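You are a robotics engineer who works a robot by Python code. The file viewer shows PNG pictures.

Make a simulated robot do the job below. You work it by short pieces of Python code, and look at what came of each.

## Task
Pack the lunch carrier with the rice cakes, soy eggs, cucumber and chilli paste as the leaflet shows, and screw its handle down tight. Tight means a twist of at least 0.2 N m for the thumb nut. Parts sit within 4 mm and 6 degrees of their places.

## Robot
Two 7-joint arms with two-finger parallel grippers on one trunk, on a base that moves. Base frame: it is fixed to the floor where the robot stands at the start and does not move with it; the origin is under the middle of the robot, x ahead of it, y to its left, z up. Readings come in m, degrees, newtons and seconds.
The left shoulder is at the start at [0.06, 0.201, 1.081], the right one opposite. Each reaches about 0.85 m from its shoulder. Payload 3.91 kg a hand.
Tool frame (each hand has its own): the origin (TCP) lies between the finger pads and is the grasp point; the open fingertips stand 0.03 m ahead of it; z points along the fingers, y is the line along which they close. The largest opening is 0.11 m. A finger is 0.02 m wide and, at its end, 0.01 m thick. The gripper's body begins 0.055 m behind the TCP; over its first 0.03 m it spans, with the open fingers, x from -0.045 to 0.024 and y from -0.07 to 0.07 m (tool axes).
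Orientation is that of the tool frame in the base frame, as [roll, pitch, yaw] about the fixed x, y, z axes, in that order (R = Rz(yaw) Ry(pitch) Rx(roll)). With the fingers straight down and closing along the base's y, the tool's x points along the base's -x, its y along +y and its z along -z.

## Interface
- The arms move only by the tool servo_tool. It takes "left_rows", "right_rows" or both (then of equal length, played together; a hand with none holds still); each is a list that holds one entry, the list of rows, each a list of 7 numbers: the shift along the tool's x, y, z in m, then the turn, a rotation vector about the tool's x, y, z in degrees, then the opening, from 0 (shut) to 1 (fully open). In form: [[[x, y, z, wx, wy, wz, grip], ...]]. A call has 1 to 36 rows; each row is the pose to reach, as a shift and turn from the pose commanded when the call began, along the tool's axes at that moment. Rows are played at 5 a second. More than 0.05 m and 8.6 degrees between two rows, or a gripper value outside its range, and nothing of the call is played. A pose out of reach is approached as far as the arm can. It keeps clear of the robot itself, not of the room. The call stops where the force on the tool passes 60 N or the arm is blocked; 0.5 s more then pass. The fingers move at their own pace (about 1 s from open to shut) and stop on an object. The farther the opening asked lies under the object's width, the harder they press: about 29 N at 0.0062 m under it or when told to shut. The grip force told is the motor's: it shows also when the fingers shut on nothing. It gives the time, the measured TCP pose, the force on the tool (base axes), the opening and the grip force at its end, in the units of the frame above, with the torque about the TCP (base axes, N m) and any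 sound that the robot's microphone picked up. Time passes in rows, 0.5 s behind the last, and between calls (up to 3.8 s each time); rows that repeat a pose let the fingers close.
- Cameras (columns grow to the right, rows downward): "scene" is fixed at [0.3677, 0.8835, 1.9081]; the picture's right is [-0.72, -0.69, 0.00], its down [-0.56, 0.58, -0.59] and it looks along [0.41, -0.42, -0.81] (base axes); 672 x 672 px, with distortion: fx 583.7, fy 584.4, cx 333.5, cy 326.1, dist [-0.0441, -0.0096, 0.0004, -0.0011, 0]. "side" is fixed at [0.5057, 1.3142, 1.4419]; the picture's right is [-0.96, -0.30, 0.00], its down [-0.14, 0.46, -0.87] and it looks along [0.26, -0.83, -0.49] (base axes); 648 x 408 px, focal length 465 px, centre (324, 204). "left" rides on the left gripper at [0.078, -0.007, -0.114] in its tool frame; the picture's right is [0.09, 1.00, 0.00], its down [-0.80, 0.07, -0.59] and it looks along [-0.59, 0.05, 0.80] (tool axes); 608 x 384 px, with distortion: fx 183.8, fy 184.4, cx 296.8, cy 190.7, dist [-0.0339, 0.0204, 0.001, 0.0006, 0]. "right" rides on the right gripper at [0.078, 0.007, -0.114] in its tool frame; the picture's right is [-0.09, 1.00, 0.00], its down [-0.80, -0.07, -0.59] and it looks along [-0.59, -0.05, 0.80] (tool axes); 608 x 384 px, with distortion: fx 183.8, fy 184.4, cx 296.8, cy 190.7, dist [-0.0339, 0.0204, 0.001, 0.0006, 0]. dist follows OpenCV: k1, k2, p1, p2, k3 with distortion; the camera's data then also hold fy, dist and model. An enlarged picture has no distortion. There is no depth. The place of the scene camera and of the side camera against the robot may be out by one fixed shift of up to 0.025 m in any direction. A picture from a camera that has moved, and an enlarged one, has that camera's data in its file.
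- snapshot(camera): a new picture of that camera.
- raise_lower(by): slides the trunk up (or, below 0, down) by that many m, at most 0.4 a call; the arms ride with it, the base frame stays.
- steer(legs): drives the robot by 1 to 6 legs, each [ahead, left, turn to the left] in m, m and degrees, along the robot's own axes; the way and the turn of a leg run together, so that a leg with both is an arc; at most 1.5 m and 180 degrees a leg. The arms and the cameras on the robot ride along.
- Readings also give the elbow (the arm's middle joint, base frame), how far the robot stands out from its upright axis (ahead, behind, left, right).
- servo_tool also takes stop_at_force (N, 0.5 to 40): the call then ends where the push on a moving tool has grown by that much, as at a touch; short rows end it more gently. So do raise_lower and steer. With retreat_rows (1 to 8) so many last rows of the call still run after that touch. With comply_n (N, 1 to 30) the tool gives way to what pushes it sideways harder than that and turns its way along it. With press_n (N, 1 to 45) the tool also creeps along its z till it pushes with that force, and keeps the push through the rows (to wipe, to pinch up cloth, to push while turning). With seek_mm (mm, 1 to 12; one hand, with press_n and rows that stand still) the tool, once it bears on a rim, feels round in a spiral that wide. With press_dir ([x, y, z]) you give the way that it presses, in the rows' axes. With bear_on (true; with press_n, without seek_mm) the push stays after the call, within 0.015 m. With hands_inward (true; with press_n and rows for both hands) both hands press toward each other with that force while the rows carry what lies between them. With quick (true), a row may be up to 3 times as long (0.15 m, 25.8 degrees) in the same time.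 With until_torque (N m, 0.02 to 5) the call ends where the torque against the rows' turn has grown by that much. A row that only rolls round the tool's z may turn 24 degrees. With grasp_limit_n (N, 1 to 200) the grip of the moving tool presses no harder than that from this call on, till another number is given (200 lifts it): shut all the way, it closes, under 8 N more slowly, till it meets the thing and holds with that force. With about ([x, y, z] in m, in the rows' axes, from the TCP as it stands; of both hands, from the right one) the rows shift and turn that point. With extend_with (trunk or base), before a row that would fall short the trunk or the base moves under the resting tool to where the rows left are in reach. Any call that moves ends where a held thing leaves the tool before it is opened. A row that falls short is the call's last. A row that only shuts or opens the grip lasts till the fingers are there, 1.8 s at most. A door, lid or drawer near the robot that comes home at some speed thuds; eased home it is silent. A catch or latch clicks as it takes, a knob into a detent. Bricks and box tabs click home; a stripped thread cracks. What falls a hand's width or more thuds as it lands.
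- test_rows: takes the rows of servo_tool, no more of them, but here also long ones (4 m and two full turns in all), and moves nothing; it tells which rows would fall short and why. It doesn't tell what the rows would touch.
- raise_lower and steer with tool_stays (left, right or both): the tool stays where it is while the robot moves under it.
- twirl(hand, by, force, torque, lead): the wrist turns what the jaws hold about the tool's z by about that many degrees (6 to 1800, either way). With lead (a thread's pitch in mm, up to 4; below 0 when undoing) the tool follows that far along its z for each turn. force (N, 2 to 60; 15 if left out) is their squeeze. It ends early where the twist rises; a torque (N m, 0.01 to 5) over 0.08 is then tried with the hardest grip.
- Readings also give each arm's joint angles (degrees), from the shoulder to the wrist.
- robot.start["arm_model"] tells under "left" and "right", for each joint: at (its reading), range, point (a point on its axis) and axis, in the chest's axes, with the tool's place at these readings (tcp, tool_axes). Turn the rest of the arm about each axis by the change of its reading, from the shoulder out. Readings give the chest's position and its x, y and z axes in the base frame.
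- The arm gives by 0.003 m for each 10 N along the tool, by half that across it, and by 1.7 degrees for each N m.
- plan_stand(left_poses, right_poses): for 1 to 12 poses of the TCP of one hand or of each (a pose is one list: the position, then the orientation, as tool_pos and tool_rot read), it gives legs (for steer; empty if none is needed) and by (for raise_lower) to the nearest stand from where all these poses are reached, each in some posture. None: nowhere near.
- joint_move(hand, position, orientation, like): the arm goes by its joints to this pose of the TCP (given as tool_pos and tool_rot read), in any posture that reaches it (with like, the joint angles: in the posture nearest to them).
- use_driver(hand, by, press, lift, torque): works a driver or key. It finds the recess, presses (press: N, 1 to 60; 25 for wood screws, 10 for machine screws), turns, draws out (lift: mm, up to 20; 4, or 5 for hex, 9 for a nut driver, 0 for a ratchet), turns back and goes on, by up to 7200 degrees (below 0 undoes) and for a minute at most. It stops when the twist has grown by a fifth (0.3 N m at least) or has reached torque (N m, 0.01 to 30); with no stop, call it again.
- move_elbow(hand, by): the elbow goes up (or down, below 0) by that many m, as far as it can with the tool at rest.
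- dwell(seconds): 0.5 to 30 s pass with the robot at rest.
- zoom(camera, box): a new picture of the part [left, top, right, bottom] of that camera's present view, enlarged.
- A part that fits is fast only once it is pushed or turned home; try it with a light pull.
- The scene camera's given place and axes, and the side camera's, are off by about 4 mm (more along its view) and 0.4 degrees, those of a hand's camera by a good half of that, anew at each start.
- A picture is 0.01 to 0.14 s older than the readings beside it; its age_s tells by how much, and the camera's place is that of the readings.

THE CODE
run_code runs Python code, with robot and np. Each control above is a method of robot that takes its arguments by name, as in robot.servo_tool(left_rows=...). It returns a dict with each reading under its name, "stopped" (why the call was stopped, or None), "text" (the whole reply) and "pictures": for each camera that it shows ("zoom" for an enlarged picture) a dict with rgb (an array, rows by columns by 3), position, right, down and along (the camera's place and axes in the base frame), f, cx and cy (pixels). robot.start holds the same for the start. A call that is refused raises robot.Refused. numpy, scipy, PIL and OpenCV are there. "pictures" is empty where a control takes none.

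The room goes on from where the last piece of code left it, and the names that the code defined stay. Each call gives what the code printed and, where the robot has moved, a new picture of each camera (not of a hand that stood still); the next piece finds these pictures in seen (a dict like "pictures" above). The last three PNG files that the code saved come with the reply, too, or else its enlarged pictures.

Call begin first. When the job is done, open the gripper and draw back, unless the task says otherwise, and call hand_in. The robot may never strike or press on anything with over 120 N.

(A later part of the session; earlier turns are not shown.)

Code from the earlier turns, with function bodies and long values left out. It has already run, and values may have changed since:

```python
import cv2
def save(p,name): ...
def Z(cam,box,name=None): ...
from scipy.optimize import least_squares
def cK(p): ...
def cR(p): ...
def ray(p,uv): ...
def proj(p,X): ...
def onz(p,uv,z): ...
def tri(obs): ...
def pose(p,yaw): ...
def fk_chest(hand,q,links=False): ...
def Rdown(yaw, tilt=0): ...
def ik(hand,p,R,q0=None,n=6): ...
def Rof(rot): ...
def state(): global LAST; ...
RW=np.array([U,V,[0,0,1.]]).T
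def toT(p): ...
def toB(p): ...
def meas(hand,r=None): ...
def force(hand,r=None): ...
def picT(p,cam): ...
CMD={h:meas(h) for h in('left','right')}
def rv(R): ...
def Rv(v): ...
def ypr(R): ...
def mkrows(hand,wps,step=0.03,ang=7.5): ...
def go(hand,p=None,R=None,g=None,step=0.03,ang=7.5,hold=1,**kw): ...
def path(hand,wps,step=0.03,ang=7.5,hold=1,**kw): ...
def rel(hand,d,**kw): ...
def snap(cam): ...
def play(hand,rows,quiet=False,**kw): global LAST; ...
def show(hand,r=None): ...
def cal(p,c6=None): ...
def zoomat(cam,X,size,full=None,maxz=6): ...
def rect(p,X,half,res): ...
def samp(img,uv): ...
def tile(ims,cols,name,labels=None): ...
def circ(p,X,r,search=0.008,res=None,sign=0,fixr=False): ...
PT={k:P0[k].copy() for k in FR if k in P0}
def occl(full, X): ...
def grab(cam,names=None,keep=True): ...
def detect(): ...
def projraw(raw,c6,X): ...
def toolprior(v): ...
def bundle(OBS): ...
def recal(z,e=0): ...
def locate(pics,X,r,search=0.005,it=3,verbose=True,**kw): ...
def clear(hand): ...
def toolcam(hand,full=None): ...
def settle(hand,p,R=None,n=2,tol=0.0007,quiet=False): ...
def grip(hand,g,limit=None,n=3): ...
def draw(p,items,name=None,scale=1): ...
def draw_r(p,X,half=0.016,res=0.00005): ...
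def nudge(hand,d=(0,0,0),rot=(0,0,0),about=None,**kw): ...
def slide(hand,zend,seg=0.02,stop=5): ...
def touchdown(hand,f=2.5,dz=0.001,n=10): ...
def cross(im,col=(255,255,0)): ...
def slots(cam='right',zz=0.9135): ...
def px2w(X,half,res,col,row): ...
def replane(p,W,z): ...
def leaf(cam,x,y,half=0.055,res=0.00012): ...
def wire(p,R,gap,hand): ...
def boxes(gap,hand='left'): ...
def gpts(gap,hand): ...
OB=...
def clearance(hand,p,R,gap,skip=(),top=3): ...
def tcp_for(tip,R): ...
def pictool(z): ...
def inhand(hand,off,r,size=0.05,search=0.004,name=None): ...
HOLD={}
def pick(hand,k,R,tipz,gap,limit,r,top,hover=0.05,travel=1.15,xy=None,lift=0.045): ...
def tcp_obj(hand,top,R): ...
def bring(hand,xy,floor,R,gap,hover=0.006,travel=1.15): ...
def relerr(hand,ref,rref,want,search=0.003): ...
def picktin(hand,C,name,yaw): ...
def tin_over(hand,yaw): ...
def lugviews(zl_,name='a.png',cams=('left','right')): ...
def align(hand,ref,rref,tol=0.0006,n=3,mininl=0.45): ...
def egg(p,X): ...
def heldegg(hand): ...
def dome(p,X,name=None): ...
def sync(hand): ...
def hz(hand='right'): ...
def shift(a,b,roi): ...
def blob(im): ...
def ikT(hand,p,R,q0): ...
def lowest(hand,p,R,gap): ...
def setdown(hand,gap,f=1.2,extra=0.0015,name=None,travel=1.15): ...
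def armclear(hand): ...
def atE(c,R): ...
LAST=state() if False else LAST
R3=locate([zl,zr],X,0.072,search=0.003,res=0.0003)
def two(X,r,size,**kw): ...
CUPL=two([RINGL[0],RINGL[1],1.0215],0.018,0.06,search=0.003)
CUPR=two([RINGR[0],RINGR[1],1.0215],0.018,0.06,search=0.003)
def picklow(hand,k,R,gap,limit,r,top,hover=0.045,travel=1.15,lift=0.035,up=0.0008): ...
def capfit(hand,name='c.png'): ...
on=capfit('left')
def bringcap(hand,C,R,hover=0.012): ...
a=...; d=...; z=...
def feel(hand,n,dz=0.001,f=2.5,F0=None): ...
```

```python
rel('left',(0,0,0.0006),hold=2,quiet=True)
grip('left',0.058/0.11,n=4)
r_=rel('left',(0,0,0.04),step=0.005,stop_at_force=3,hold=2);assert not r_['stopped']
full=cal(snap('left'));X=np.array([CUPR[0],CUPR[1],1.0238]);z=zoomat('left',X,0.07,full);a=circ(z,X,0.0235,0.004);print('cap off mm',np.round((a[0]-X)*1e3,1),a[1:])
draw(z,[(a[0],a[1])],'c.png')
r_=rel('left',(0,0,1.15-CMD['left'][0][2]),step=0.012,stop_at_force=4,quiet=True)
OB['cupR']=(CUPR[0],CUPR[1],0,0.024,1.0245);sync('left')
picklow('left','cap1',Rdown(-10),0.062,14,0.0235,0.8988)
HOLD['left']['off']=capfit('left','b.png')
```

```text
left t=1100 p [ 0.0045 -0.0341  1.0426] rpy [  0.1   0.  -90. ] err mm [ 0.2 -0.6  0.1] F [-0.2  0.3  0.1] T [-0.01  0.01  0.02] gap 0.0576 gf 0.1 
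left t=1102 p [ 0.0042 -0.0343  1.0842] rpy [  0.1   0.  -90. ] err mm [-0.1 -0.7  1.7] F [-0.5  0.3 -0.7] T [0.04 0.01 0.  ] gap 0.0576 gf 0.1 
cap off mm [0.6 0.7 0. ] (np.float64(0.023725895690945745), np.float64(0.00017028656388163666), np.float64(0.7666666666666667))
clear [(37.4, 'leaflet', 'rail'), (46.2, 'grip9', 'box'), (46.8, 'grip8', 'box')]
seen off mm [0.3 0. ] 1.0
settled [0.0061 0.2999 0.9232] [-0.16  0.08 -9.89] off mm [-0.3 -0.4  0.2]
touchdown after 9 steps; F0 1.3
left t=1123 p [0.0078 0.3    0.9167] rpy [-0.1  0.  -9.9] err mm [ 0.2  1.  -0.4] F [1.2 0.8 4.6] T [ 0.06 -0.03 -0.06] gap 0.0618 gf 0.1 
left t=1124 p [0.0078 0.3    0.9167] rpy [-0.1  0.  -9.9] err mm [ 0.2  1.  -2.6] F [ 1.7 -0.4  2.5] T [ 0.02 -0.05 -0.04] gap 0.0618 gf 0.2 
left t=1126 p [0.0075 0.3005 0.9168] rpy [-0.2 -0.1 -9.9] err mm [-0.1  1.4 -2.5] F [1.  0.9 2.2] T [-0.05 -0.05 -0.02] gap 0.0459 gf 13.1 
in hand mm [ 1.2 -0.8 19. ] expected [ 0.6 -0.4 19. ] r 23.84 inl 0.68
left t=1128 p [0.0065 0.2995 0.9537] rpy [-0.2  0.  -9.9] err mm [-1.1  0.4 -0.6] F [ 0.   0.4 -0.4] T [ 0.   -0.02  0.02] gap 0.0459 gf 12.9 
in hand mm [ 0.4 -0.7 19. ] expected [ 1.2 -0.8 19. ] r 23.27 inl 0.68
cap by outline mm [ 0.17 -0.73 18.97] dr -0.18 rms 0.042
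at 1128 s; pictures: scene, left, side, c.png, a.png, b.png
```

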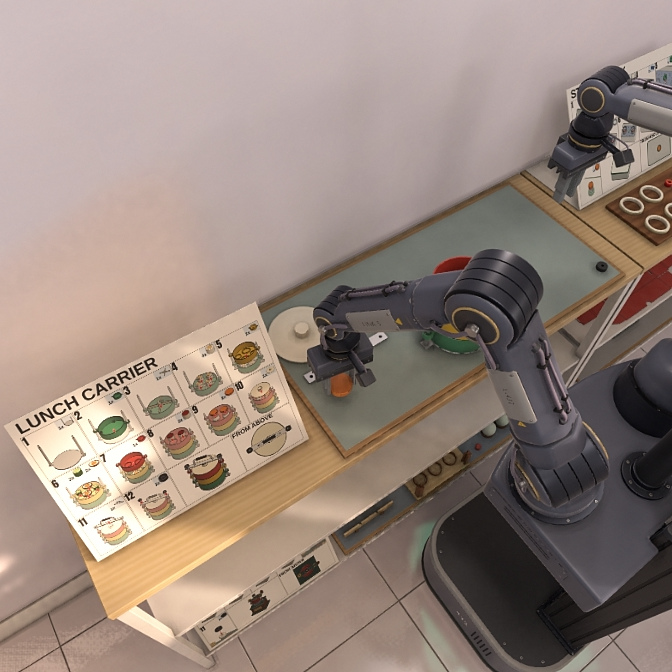

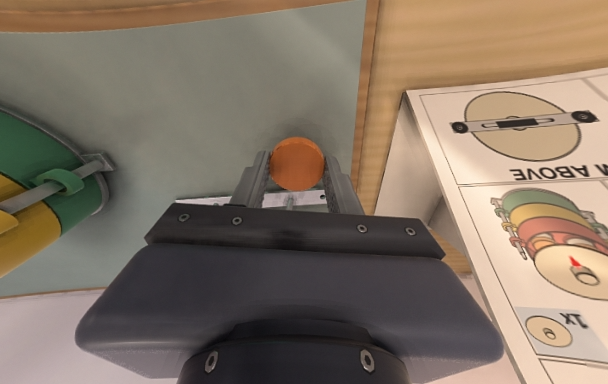

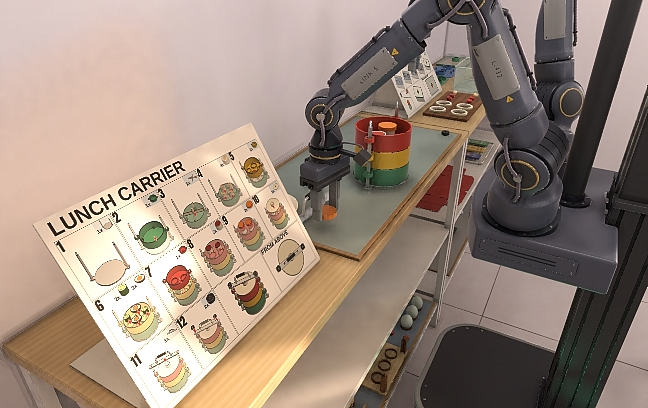

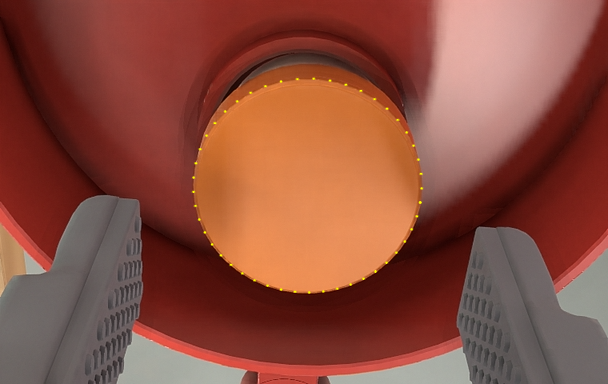

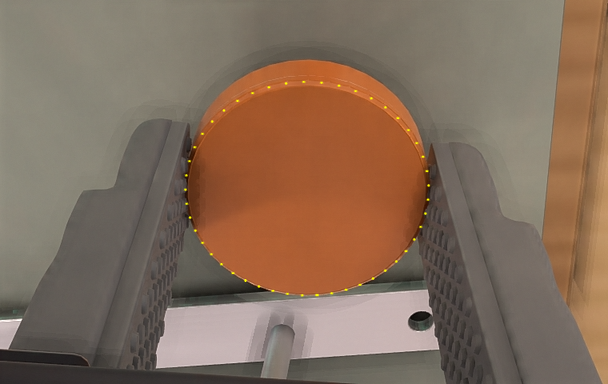

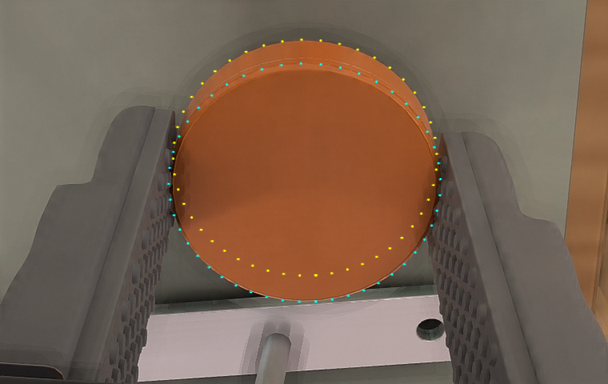

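```python
r_=path('left',[((0.0,0.26,1.05),None),((0.0,0.22,1.14),None)],step=0.012,quiet=True)
pp=tcp_obj('left',np.array([CUPL[0],CUPL[1],1.1]),Rdown(-90))
r_=go('left',(pp[0],pp[1],1.14),Rdown(-90),step=0.014,ang=5,hold=3)
full=cal(snap('left'))
LUGL=np.array([R3[0]-0.0005,R3[1]+0.087,1.0302])
a=circ(zoomat('left',CUPL,0.05,full),CUPL,0.018,0.003);b=circ(zoomat('left',LUGL,0.04,full),LUGL,0.0115,0.003)
print(a,b);dCL=a[0]-b[0];print('cup from lug mm',np.round(dCL*1e3,2))
bringcap('left',CUPL,Rdown(-90))
want=np.r_[(LUGL+dCL)[:2],HOLD['left']['top'][2]]
capfit('left')
d,z,a=relerr('left',LUGL,0.0115,want)
save(zoomat('side',HOLD['left']['top'],0.08),'b.png')
```

```text
left t=1136 p [0.0029 0.0293 1.139 ] rpy [  0.1   0.  -89.8] err mm [-0.8 -0.4 -1. ] F [ 0.4 -1.3 -0.6] T [ 0.04 -0.   -0.03] gap 0.0459 gf 13.5 
(array([0.0037, 0.0307, 1.0216]), np.float64(0.017938951968426306), np.float64(3.533717825848689e-05), np.float64(0.7444444444444445)) (array([0.0027, 0.0851, 1.0302]), np.float64(0.011453571104466268), np.float64(3.857935098596978e-05), np.float64(0.8111111111111111))
cup from lug mm [  0.92 -54.43  -8.57]
clear (9.0, 'stack', 'fin+')
settled [0.0049 0.0298 1.0558] [  0.01   0.06 -89.81] off mm [1.2 0.1 0.2]
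cap by outline mm [ 0.1  -0.68 18.97] dr -0.16 rms 0.373
ref seen off [-0.1 -1.6] r 11.34 inl 0.81 error mm [ 0.4 -0.7] height over place 12.0
at 1144 s; pictures: scene, left, side, c.png, b.png
```

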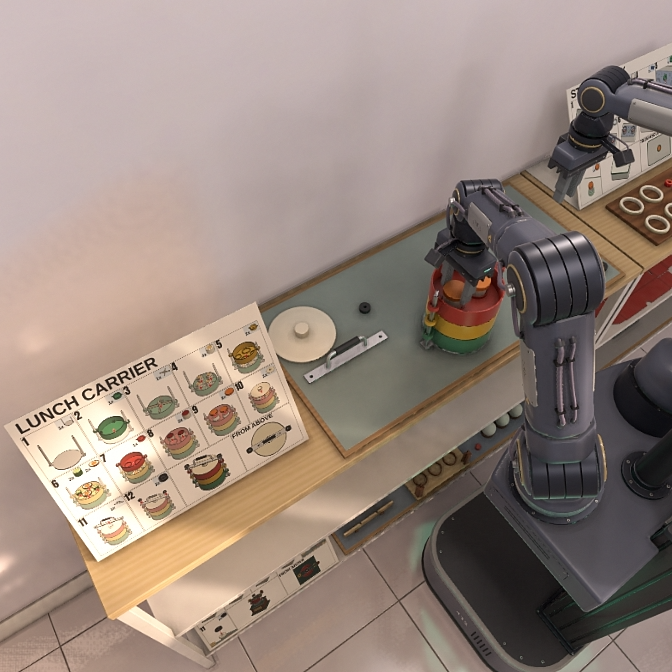

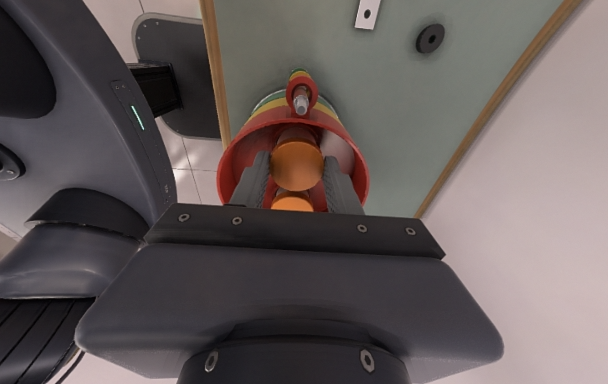

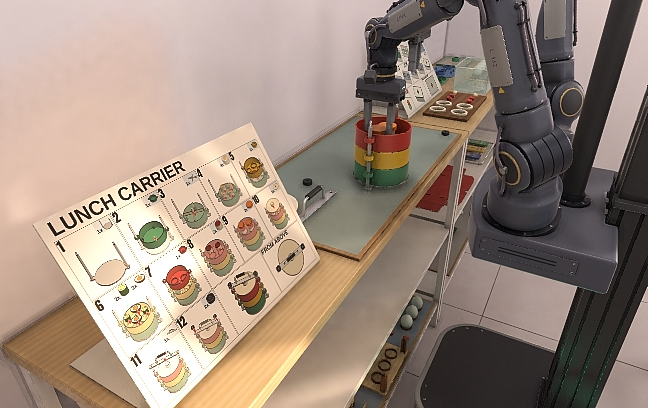

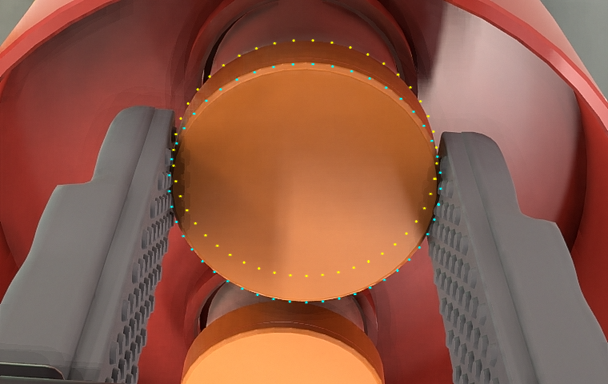

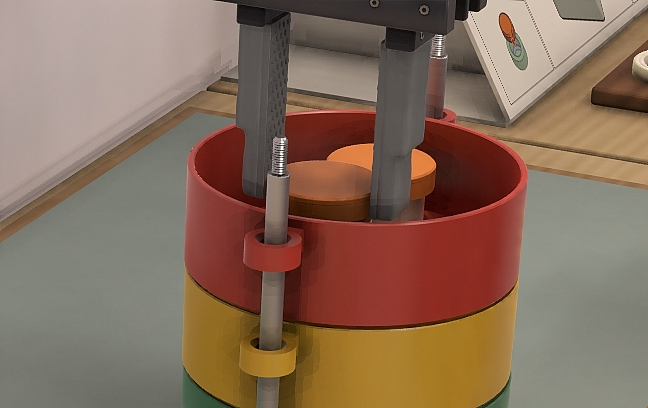

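```python
rel('left',(-0.0003,0.0006,-0.002),hold=3,quiet=True)
d,z,a=relerr('left',LUGL,0.0115,want)
if np.abs(d).max()>0.0006:
    rel('left',(-0.8*d[0],-0.8*d[1],-0.001),hold=3,quiet=True)
    d,z,a=relerr('left',LUGL,0.0115,want)
F0=feel('left',14)
pm,Rm=toolcam('left');X=pm+Rm@HOLD['left']['off']
if X[2]<1.0252:
    rel('left',(0,0,0.0006),hold=2,quiet=True)
    grip('left',0.058/0.11,n=4)
    r_=rel('left',(0,0,0.04),step=0.005,stop_at_force=3,hold=2);assert not r_['stopped']
    r_=rel('left',(0,0,1.15-CMD['left'][0][2]),step=0.012,stop_at_force=4,quiet=True)
    OB['cupL']=(CUPL[0],CUPL[1],0,0.024,1.0245);sync('left')
    r_=go('left',(0.02,0.13,1.17),Rdown(0),step=0.025,hold=1);
    r_=go('right',(0.02,-0.12,1.17),Rdown(0),step=0.025,hold=2)
    sync('left');sync('right')
    pl=cal(snap('left'));pr=cal(snap('right'))
    R3b=two(R3,0.072,0.17,search=0.003,res=0.0003)
    CAPL=two([CUPL[0],CUPL[1],1.024],0.0235,0.07,search=0.003);CAPR=two([CUPR[0],CUPR[1],1.024],0.0235,0.07,search=0.003)
    print('caps from the rim centre mm',np.round((CAPL-R3b)*1e3,1),np.round((CAPR-R3b)*1e3,1))
    save(zoomat('side',R3,0.1),'a.png');save(zoomat('right',R3,0.17,pr),'b.png')
```

```text
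ref seen off [ 0.1 -1.5] r 11.4 inl 0.81 error mm [-0.5  0.4] height over place 11.0
  top z 1.0330 F [-0.1 -0.6 -0.3]  []
  top z 1.0338 F [ 0.2 -0.2  0.9]  []
  top z 1.0310 F [-0.1 -0.3 -0.7]  []
  top z 1.0311 F [-1.2  0.3  0.1]  []
  top z 1.0307 F [-1.6 -1.2 -0.6]  []
  top z 1.0294 F [-0.1 -0.2 -0.3]  []
  top z 1.0287 F [-0.5 -0.5  0. ]  []
  top z 1.0268 F [ 0.  -0.1 -0.2]  []
  top z 1.0262 F [-0.6 -0.5  0.4]  []
  top z 1.0250 F [-0.3 -0.5 -0.3]  []
  top z 1.0243 F [-0.5 -1.4  2.7]  []
left t=1159 p [0.0033 0.0311 1.0431] rpy [ -0.1   0.  -90.3] err mm [-0.9  0.7 -1.6] F [0.5 0.5 0.2] T [ 0.01  0.01 -0.01] gap 0.0579 gf 0.0 
left t=1161 p [0.0051 0.029  1.0821] rpy [ -0.1  -0.1 -90.3] err mm [ 0.8 -1.4 -2.6] F [ 0.4  0.4 -0.3] T [-0.    0.01  0.  ] gap 0.0579 gf 0.0 
left t=1167 p [0.0188 0.1272 1.1695] rpy [0.2 0.1 0.5] err mm [-1.2 -2.8 -0.5] F [ 0.2 -1.2  1.1] T [-0.01  0.01  0.02] gap 0.0579 gf 0.0 
right t=1169 p [ 0.0205 -0.1182  1.1716] rpy [0.1 0.2 0.1] err mm [0.5 1.8 1.6] F [-0.3 -0.2 -0.3] T [-0.03  0.01 -0.01] gap 0.0223 gf 0.1 
[ 0.0041 -0.0025  1.0317] miss mm [1.38 1.38] r [72.27 72.31] inl [0.82 0.89]
[0.0044 0.03   1.023 ] miss mm [1.51 1.51] r [23.31 23.71] inl [1. 1.]
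[ 0.0051 -0.0344  1.0231] miss mm [1.35 1.35] r [23.62 23.54] inl [1. 1.]
caps from the rim centre mm [ 0.3 32.5 -8.6] [  1.  -31.9  -8.6]
at 1169 s; pictures: scene, right, left, side, a.png, b.png
```

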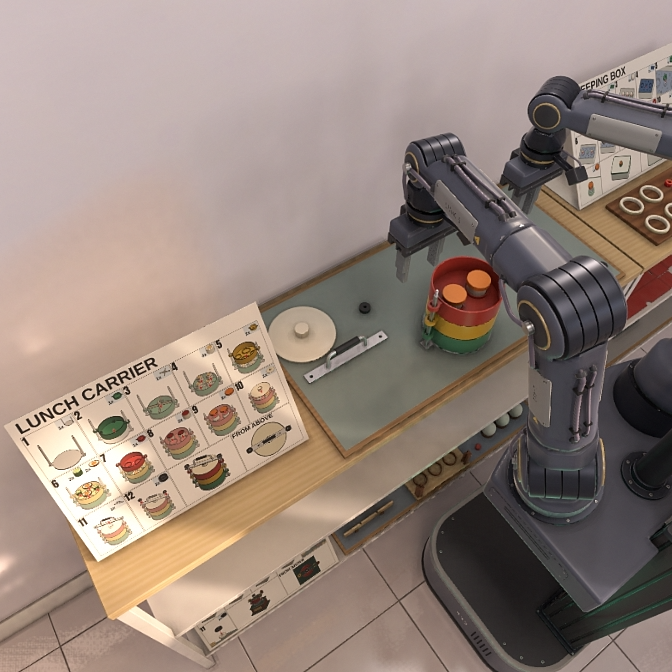

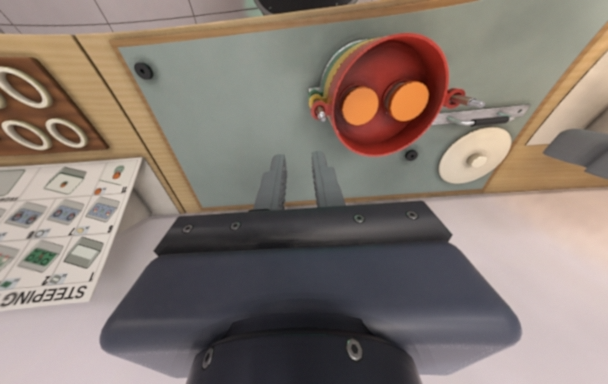

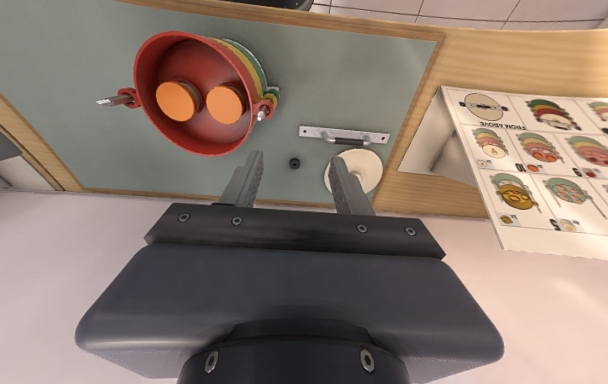

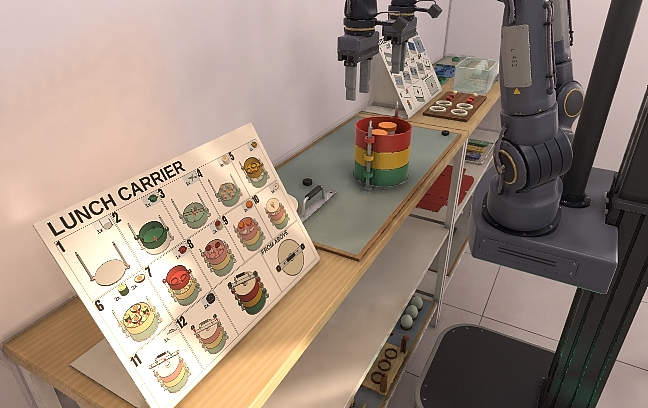

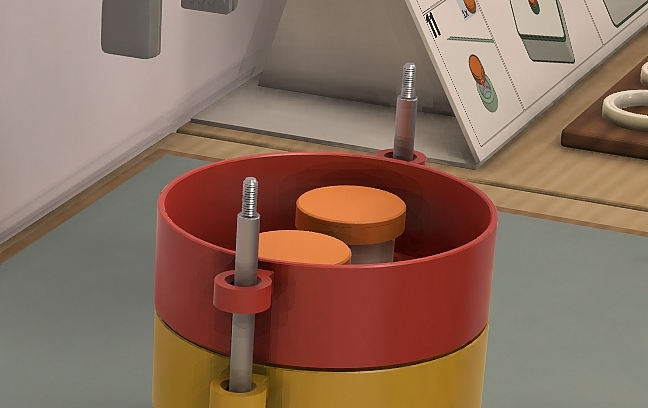

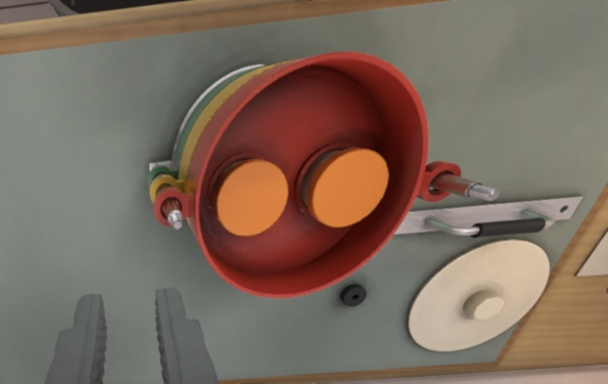

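```python
views=[]
for pos,yaw in(((0.17,0.17,1.06),0),((0.16,0.30,1.06),0),((0.12,0.24,1.06),20)):
    if not views: go('left',(0.10,0.16,1.17),step=0.03,quiet=True)
    r_=go('left',pos,Rdown(yaw),step=0.025,hold=3,quiet=True)
    full=cal(snap('left'))
    views.append(dict(full=full,lid=zoomat('left',(0.17,0.284,0.9),0.17,full),knob=zoomat('left',(0.17,0.284,0.915),0.05,full),
      hR=zoomat('left',PT['hholeR'],0.03,full),hL=zoomat('left',PT['hholeL'],0.03,full),nut=zoomat('left',(0.1503,0.1353,0.901),0.04,full),han=zoomat('left',(0.072,0.238,0.91),0.2,full)))
tile([v['lid']['rgb'] for v in views]+[views[2]['han']['rgb']],2,'a.png')
save(zoomat('side',(0.17,0.284,0.9),0.14),'b.png');save(zoomat('scene',(0.17,0.284,0.9),0.14),'c.png')
```

```text
at 1176 s; pictures: scene, left, side, a.png, b.png, c.png
```

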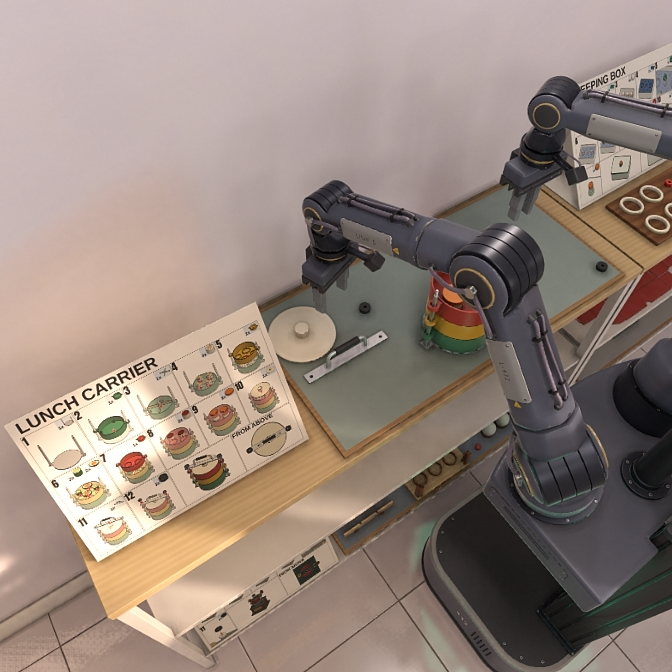

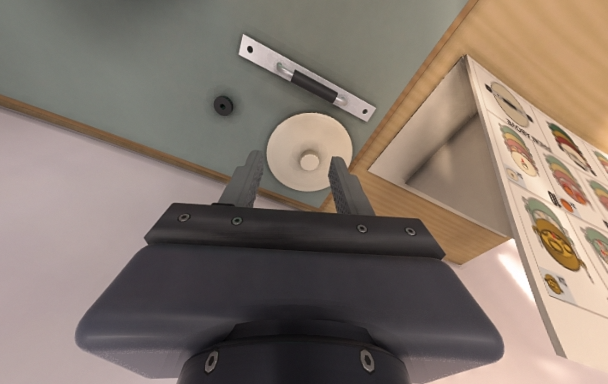

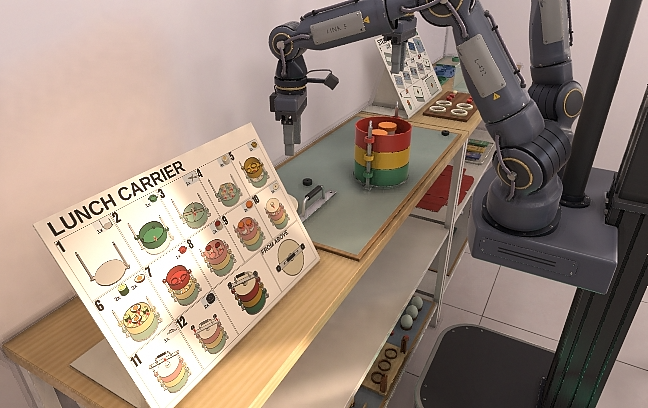

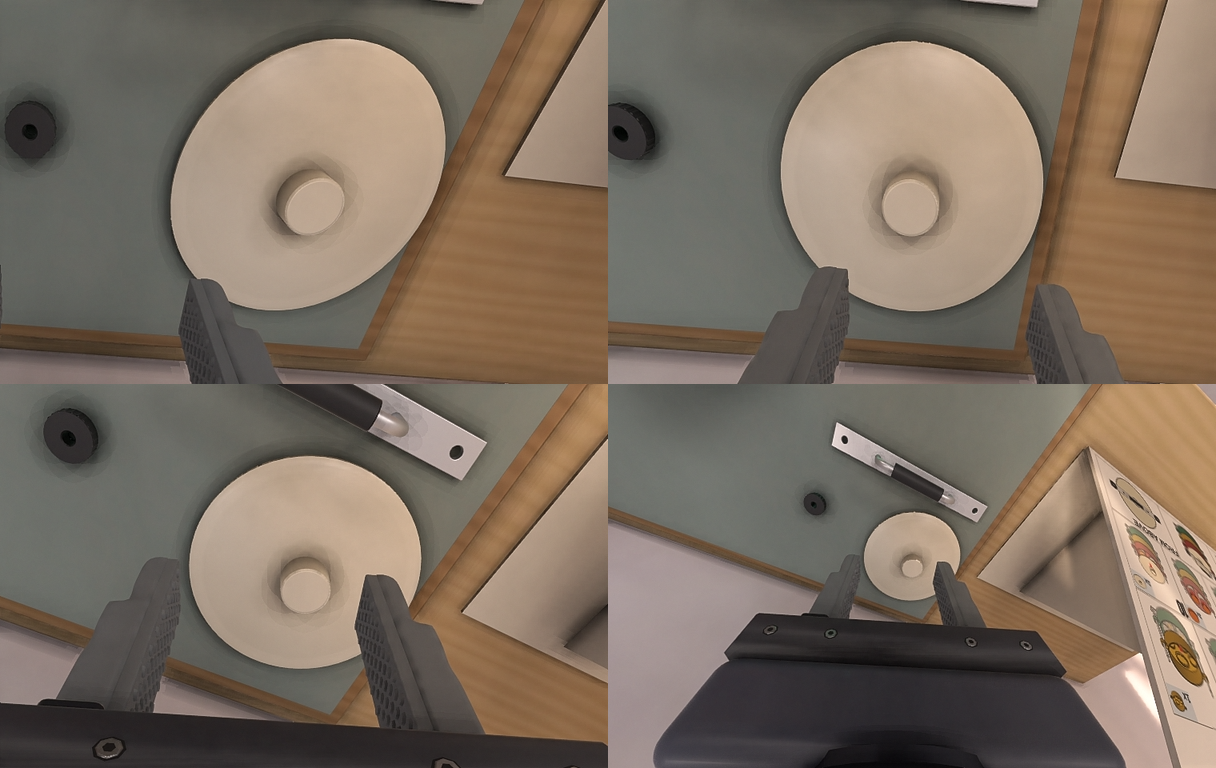

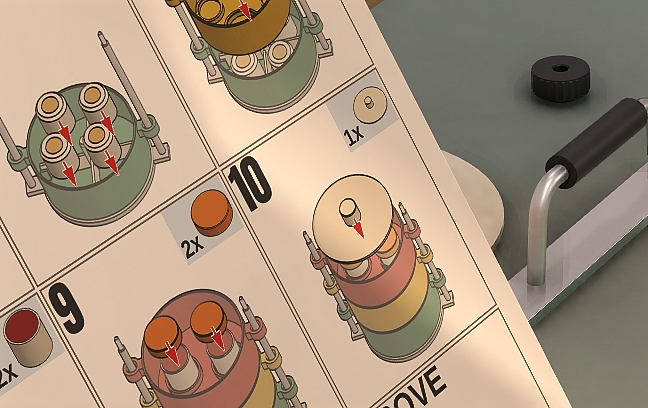

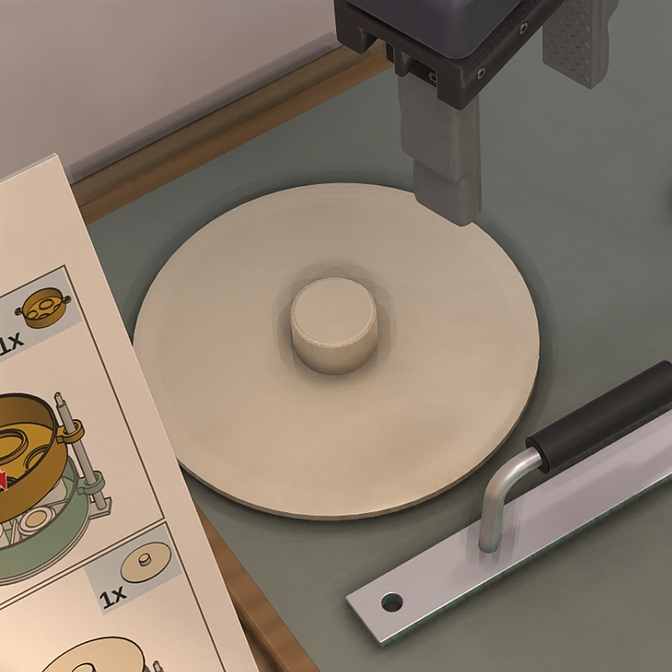

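```python
zs=zoomat('scene',(0.17,0.284,0.9),0.14);zk=zoomat('scene',(0.17,0.284,0.915),0.05)
KN=locate([v['knob'] for v in views]+[zk],(0.17,0.284,0.918),0.014,search=0.005,res=0.00015)
LD=locate([v['lid'] for v in views]+[zs],(0.17,0.284,0.897),0.072,search=0.005,res=0.0003)
ims=[draw(v['knob'],[(KN,0.014)]) for v in views]+[draw(zk,[(KN,0.014),(np.r_[KN[:2],LD[2]],0.015,(0,255,255))])[144:528,32:640]]
tile(ims,2,'a.png')
draw(zs,[(LD,0.072),(KN,0.014)],'b.png')
HR=locate([v['hR'] for v in views],PT['hholeR'],0.0037,search=0.003);HL=locate([v['hL'] for v in views],PT['hholeL'],0.0037,search=0.003)
N1=locate([v['nut'] for v in views],(0.1503,0.1353,0.901),0.0034,search=0.003)
print(np.linalg.norm(HR-HL))
```

```text
[0.1711 0.2832 0.9158] miss mm [1.01 1.59 1.05 0.71] r [14.35 14.02 14.28 13.9 ] inl [0.61 0.59 0.63 0.61]
[0.1719 0.2839 0.8952] miss mm [1.07 1.19 0.59 0.77] r [72.08 71.79 71.63 71.95] inl [0.94 0.96 0.9  0.82]
[0.0727 0.1514 0.897 ] miss mm [0.21 0.67 0.56] r [3.73 3.72 3.64] inl [0.84 0.84 0.77]
[0.0723 0.323  0.8976] miss mm [0.63 0.62 0.98] r [3.56 3.49 3.52] inl [0.94 0.9  1.  ]
[0.1501 0.1363 0.9042] miss mm [0.47 0.59 0.91] r [3.52 3.38 3.45] inl [0.61 0.87 0.73]
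0.17161411940374832
at 1176 s; pictures: a.png, b.png
```

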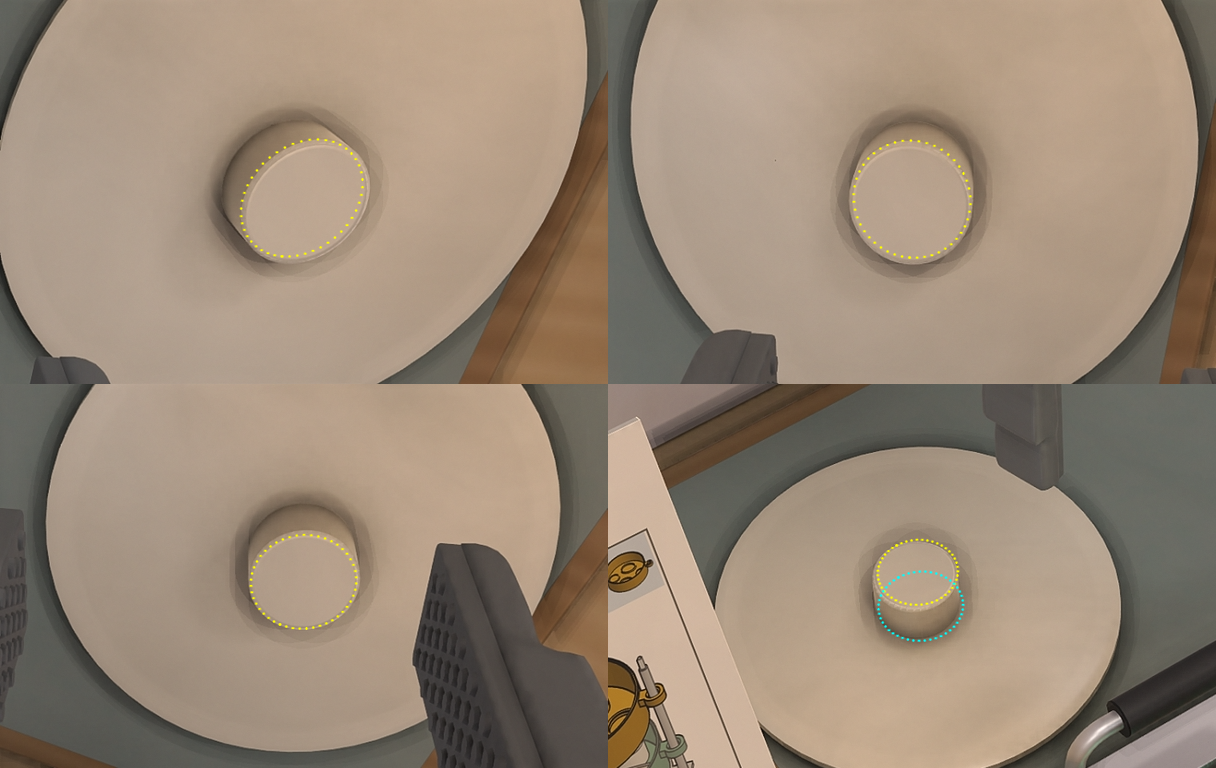

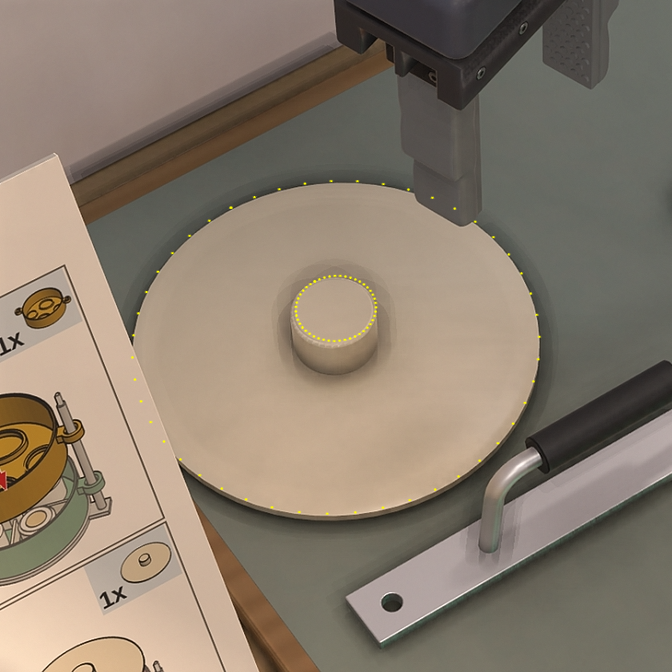

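```python
sync('left');hand='left'
r_=go('right',(0.02,-0.235,1.11),Rdown(0),step=0.025,hold=1,quiet=True)
LC=np.array([0.1715,0.2837]);R=Rdown(10);p=np.array([LC[0],LC[1],0.9305])
print(clearance(hand,p,R,0.05,skip=('knob',)))
r_=go(hand,p+[0,0,0.13],R,g=0.05/0.11,step=0.025,hold=1,quiet=True)
r_=go(hand,p+[0,0,0.045],R,step=0.015,hold=3,quiet=True)
settle(hand,p+[0,0,0.045],R,n=1)
z=zoomat(hand,(LC[0],LC[1],0.896),0.17);a=circ(z,(LC[0],LC[1],0.896),0.072,0.004,res=0.0003);print(a)
zk=zoomat(hand,(LC[0],LC[1],0.916),0.05);b=circ(zk,(LC[0],LC[1],0.916),0.014,0.004,res=0.00015);print(b)
tile([draw(z,[(a[0],a[1])]),draw(zk,[(b[0],b[1]),(np.r_[a[0][:2],0.896],0.015,(0,255,255))])],1,'a.png')
```

```text
[(3.5, 'lid', 'tip+'), (54.0, 'leaflet', 'rail'), (80.9, 'grip9', 'fin+')]
settled [0.1702 0.2827 0.9754] [-0.08 -0.06 10.18] off mm [-1.3 -1.  -0.1]
(array([0.171 , 0.2837, 0.896 ]), np.float64(0.07118663085289496), np.float64(4.8141247917291126e-05), np.float64(0.8666666666666667))
(array([0.1702, 0.2833, 0.916 ]), np.float64(0.014114634760500733), np.float64(8.678981551054948e-05), np.float64(0.6555555555555556))
at 1182 s; pictures: scene, right, left, side, a.png
```

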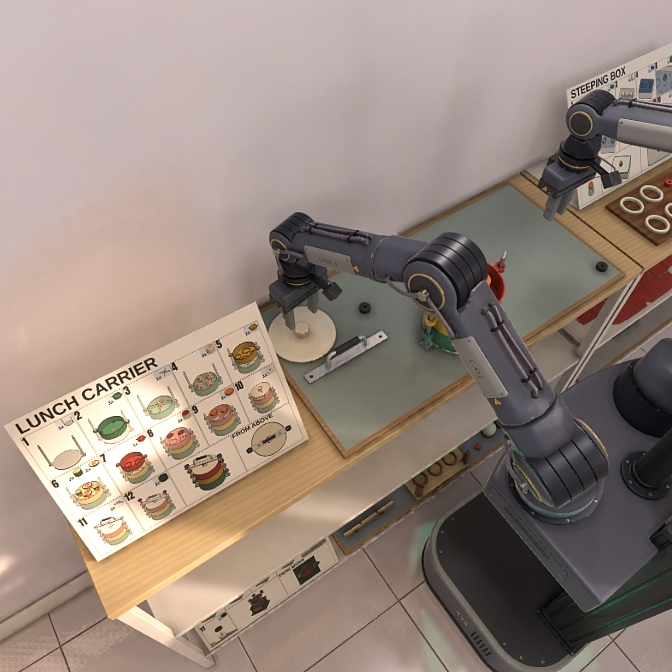

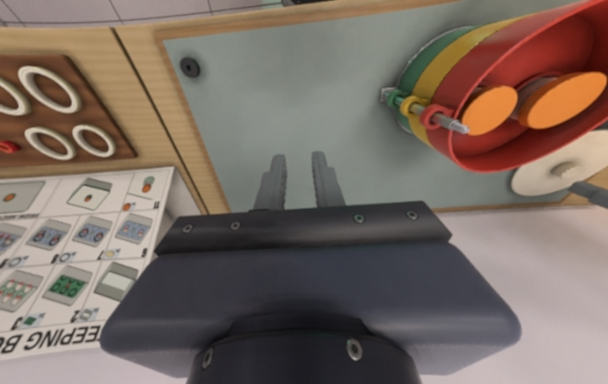

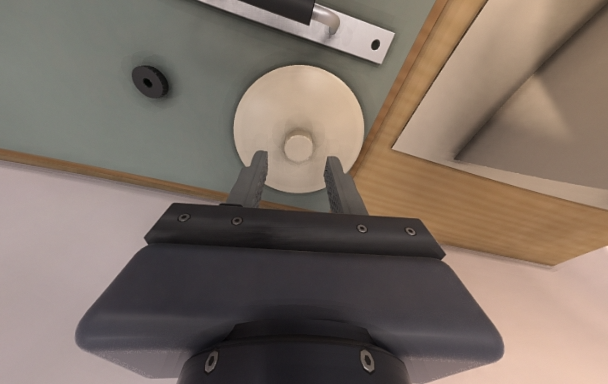

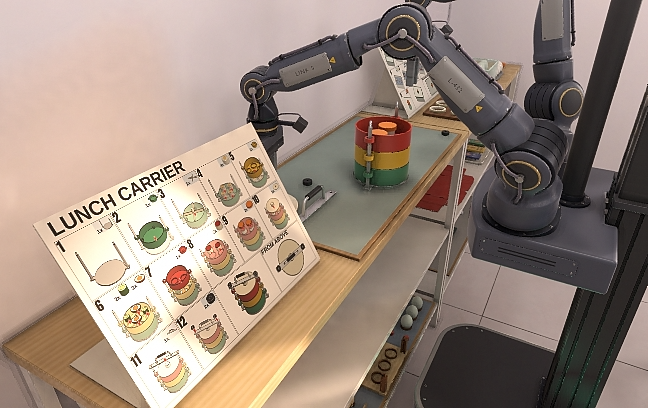

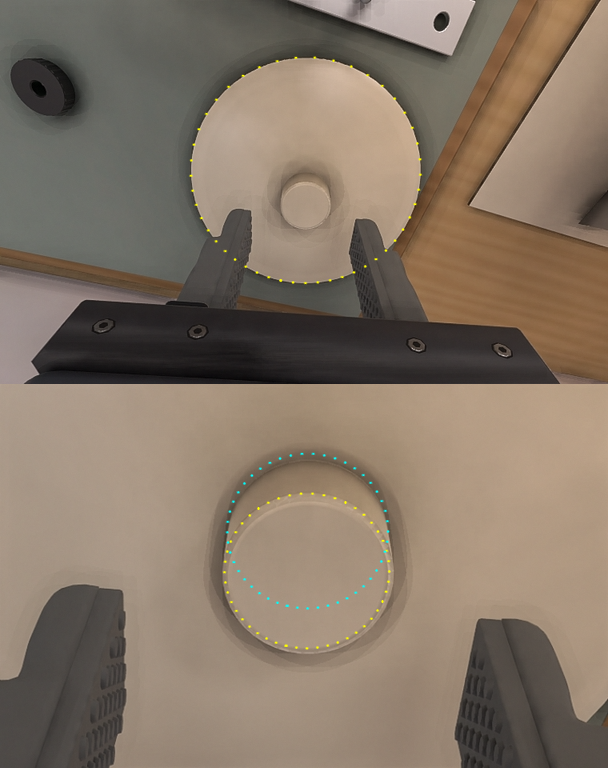

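```python
p=np.array([0.1713,0.2837,0.931])
pm,_=toolcam(hand)
r_=rel(hand,(p[0]-pm[0],p[1]-pm[1],-0.01),step=0.005,hold=1,quiet=True)
r_=rel(hand,(0,0,p[2]-(pm[2]-0.01)),step=0.005,stop_at_force=3,hold=2);assert not r_['stopped']
settle(hand,p,R,n=1)
grip(hand,0.0,limit=24,n=6)
pm,Rm=toolcam(hand);off=Rm.T@(np.array([0.1715,0.2837,0.895])-pm)
def lidfit(off,name='a.png'):
    full=cal(snap(hand));p2,R2=pictool(full);X=p2+R2@off
    z=zoomat(hand,X,0.16,full);a=circ(z,X,0.072,0.004,res=0.0003);o=R2.T@(a[0]-p2)
    print('lid in hand',np.round(o*1e3,2),'r',round(a[1]*1e3,2),'rms',round(a[2]*1e3,3),'inl',round(a[3],2));draw(z,[(a[0],a[1])],name);return o,a[1]
o0,_=lidfit(off)
rel(hand,(0,0,0.03),step=0.006,hold=3)
o1,r1=lidfit(off)
HOLD[hand]=dict(k='lid',off=o1,r=0.072,h=0.006);OB.pop('lid',None);OB.pop('knob',None)
```

```text
left t=1185 p [0.1731 0.2822 0.9313] rpy [-0.1  0.  10.2] err mm [ 0.1 -1.9 -1. ] F [-0.4  0.9  0.3] T [ 0.02  0.   -0.02] gap 0.0498 gf 0.1 
settled [0.1708 0.2845 0.9312] [-0.1  -0.04  9.65] off mm [-0.5  0.8  0.2]
left t=1188 p [0.1697 0.2848 0.9311] rpy [-0.1  0.2  9.7] err mm [-2.  -0.1 -0.6] F [-1.3 -0.5  0. ] T [ 0.04 -0.04  0.  ] gap 0.0289 gf 23.2 
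lid in hand [ 0.11 -0.8  36.11] r 71.41 rms 0.044 inl 0.72
left t=1189 p [0.1716 0.284  0.9605] rpy [-0.   0.2  9.7] err mm [-0.2 -0.9 -1.2] F [ 0.5  0.2 -1.3] T [-0.   -0.03 -0.01] gap 0.0289 gf 22.8 
lid in hand [ 0.11 -0.79 36.11] r 71.4 rms 0.042 inl 0.72
at 1189 s; pictures: scene, left, side, a.png
```

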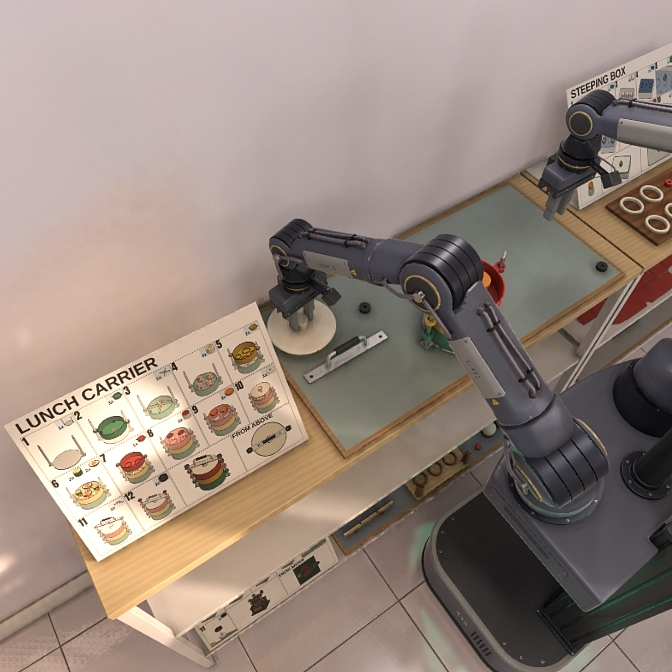

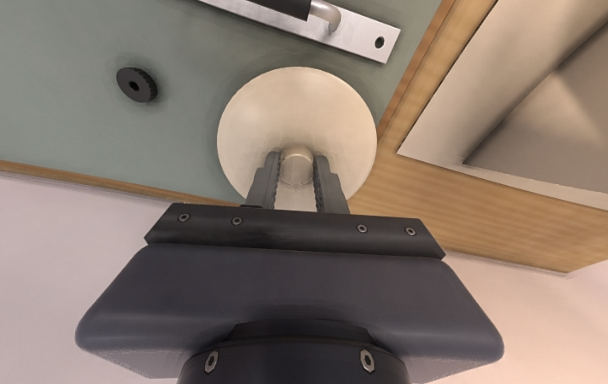

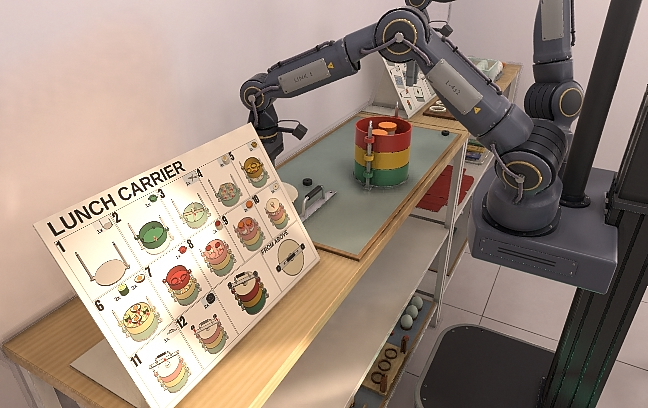

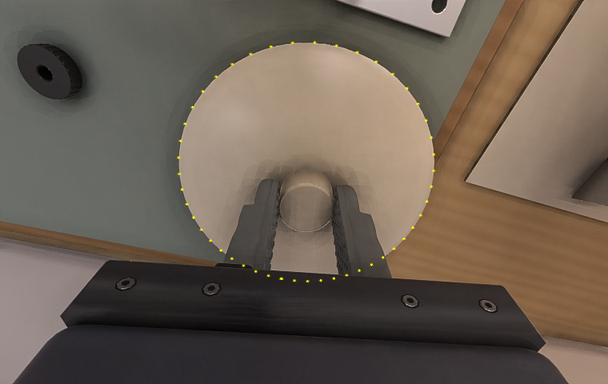

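```python
HOLD[hand]['off']=np.array([-0.0003,-0.0008,0.037])
R=Rdown(-90);top=np.array([R3[0],R3[1]-0.0005,1.0345]);p=tcp_obj(hand,top,R);print(p)
r_=path(hand,[((0.16,0.27,1.05),None),((0.13,0.23,1.16),None)],step=0.014,quiet=True)
r_=go(hand,(p[0],p[1],1.16),R,step=0.014,ang=5,hold=3)
settle(hand,(p[0],p[1],1.16),R,n=1)
o1,r1=lidfit(o1)
r_=rel(hand,(0,0,p[2]+0.02-1.16),step=0.005,stop_at_force=3,hold=2);assert not r_['stopped']
settle(hand,p+[0,0,0.02],R,n=2)
HOLD[hand].update(p=p,R=R,top=top)
d,z,a=relerr(hand,LUGL,0.0115,np.r_[R3[:2],top[2]])
save(zoomat('side',top,0.11),'b.png');save(zoomat('right',top,0.16),'c.png');draw(z,[(a[0],a[1])],'a.png')
```

```text
[ 0.0032 -0.0014  1.0715]
left t=1198 p [ 0.0013 -0.0028  1.1599] rpy [ -0.4   0.2 -90.3] err mm [-1.9 -1.4 -0.1] F [ 0.5 -0.1 -1.3] T [-0.02  0.01 -0.02] gap 0.0289 gf 23.0 
settled [ 0.0028 -0.0011  1.1588] [ -0.01  -0.03 -89.81] off mm [-0.4  0.3 -1.2]
lid in hand [-0.27 -0.82 36.11] r 71.42 rms 0.062 inl 0.72
left t=1203 p [0.0036 0.0004 1.0899] rpy [  0.    0.  -89.8] err mm [-1.2  1.  -1.9] F [-0.3 -0.5 -1.2] T [0.01 0.02 0.01] gap 0.0289 gf 22.4 
settled [ 0.0038 -0.0014  1.0929] [ -0.06   0.02 -90.28] off mm [ 0.6 -0.   1.4]
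ref seen off [ 0.1 -0.7] r 11.46 inl 0.81 error mm [-0.4  0.3] height over place 21.4
at 1204 s; pictures: scene, left, side, b.png, c.png, a.png
```

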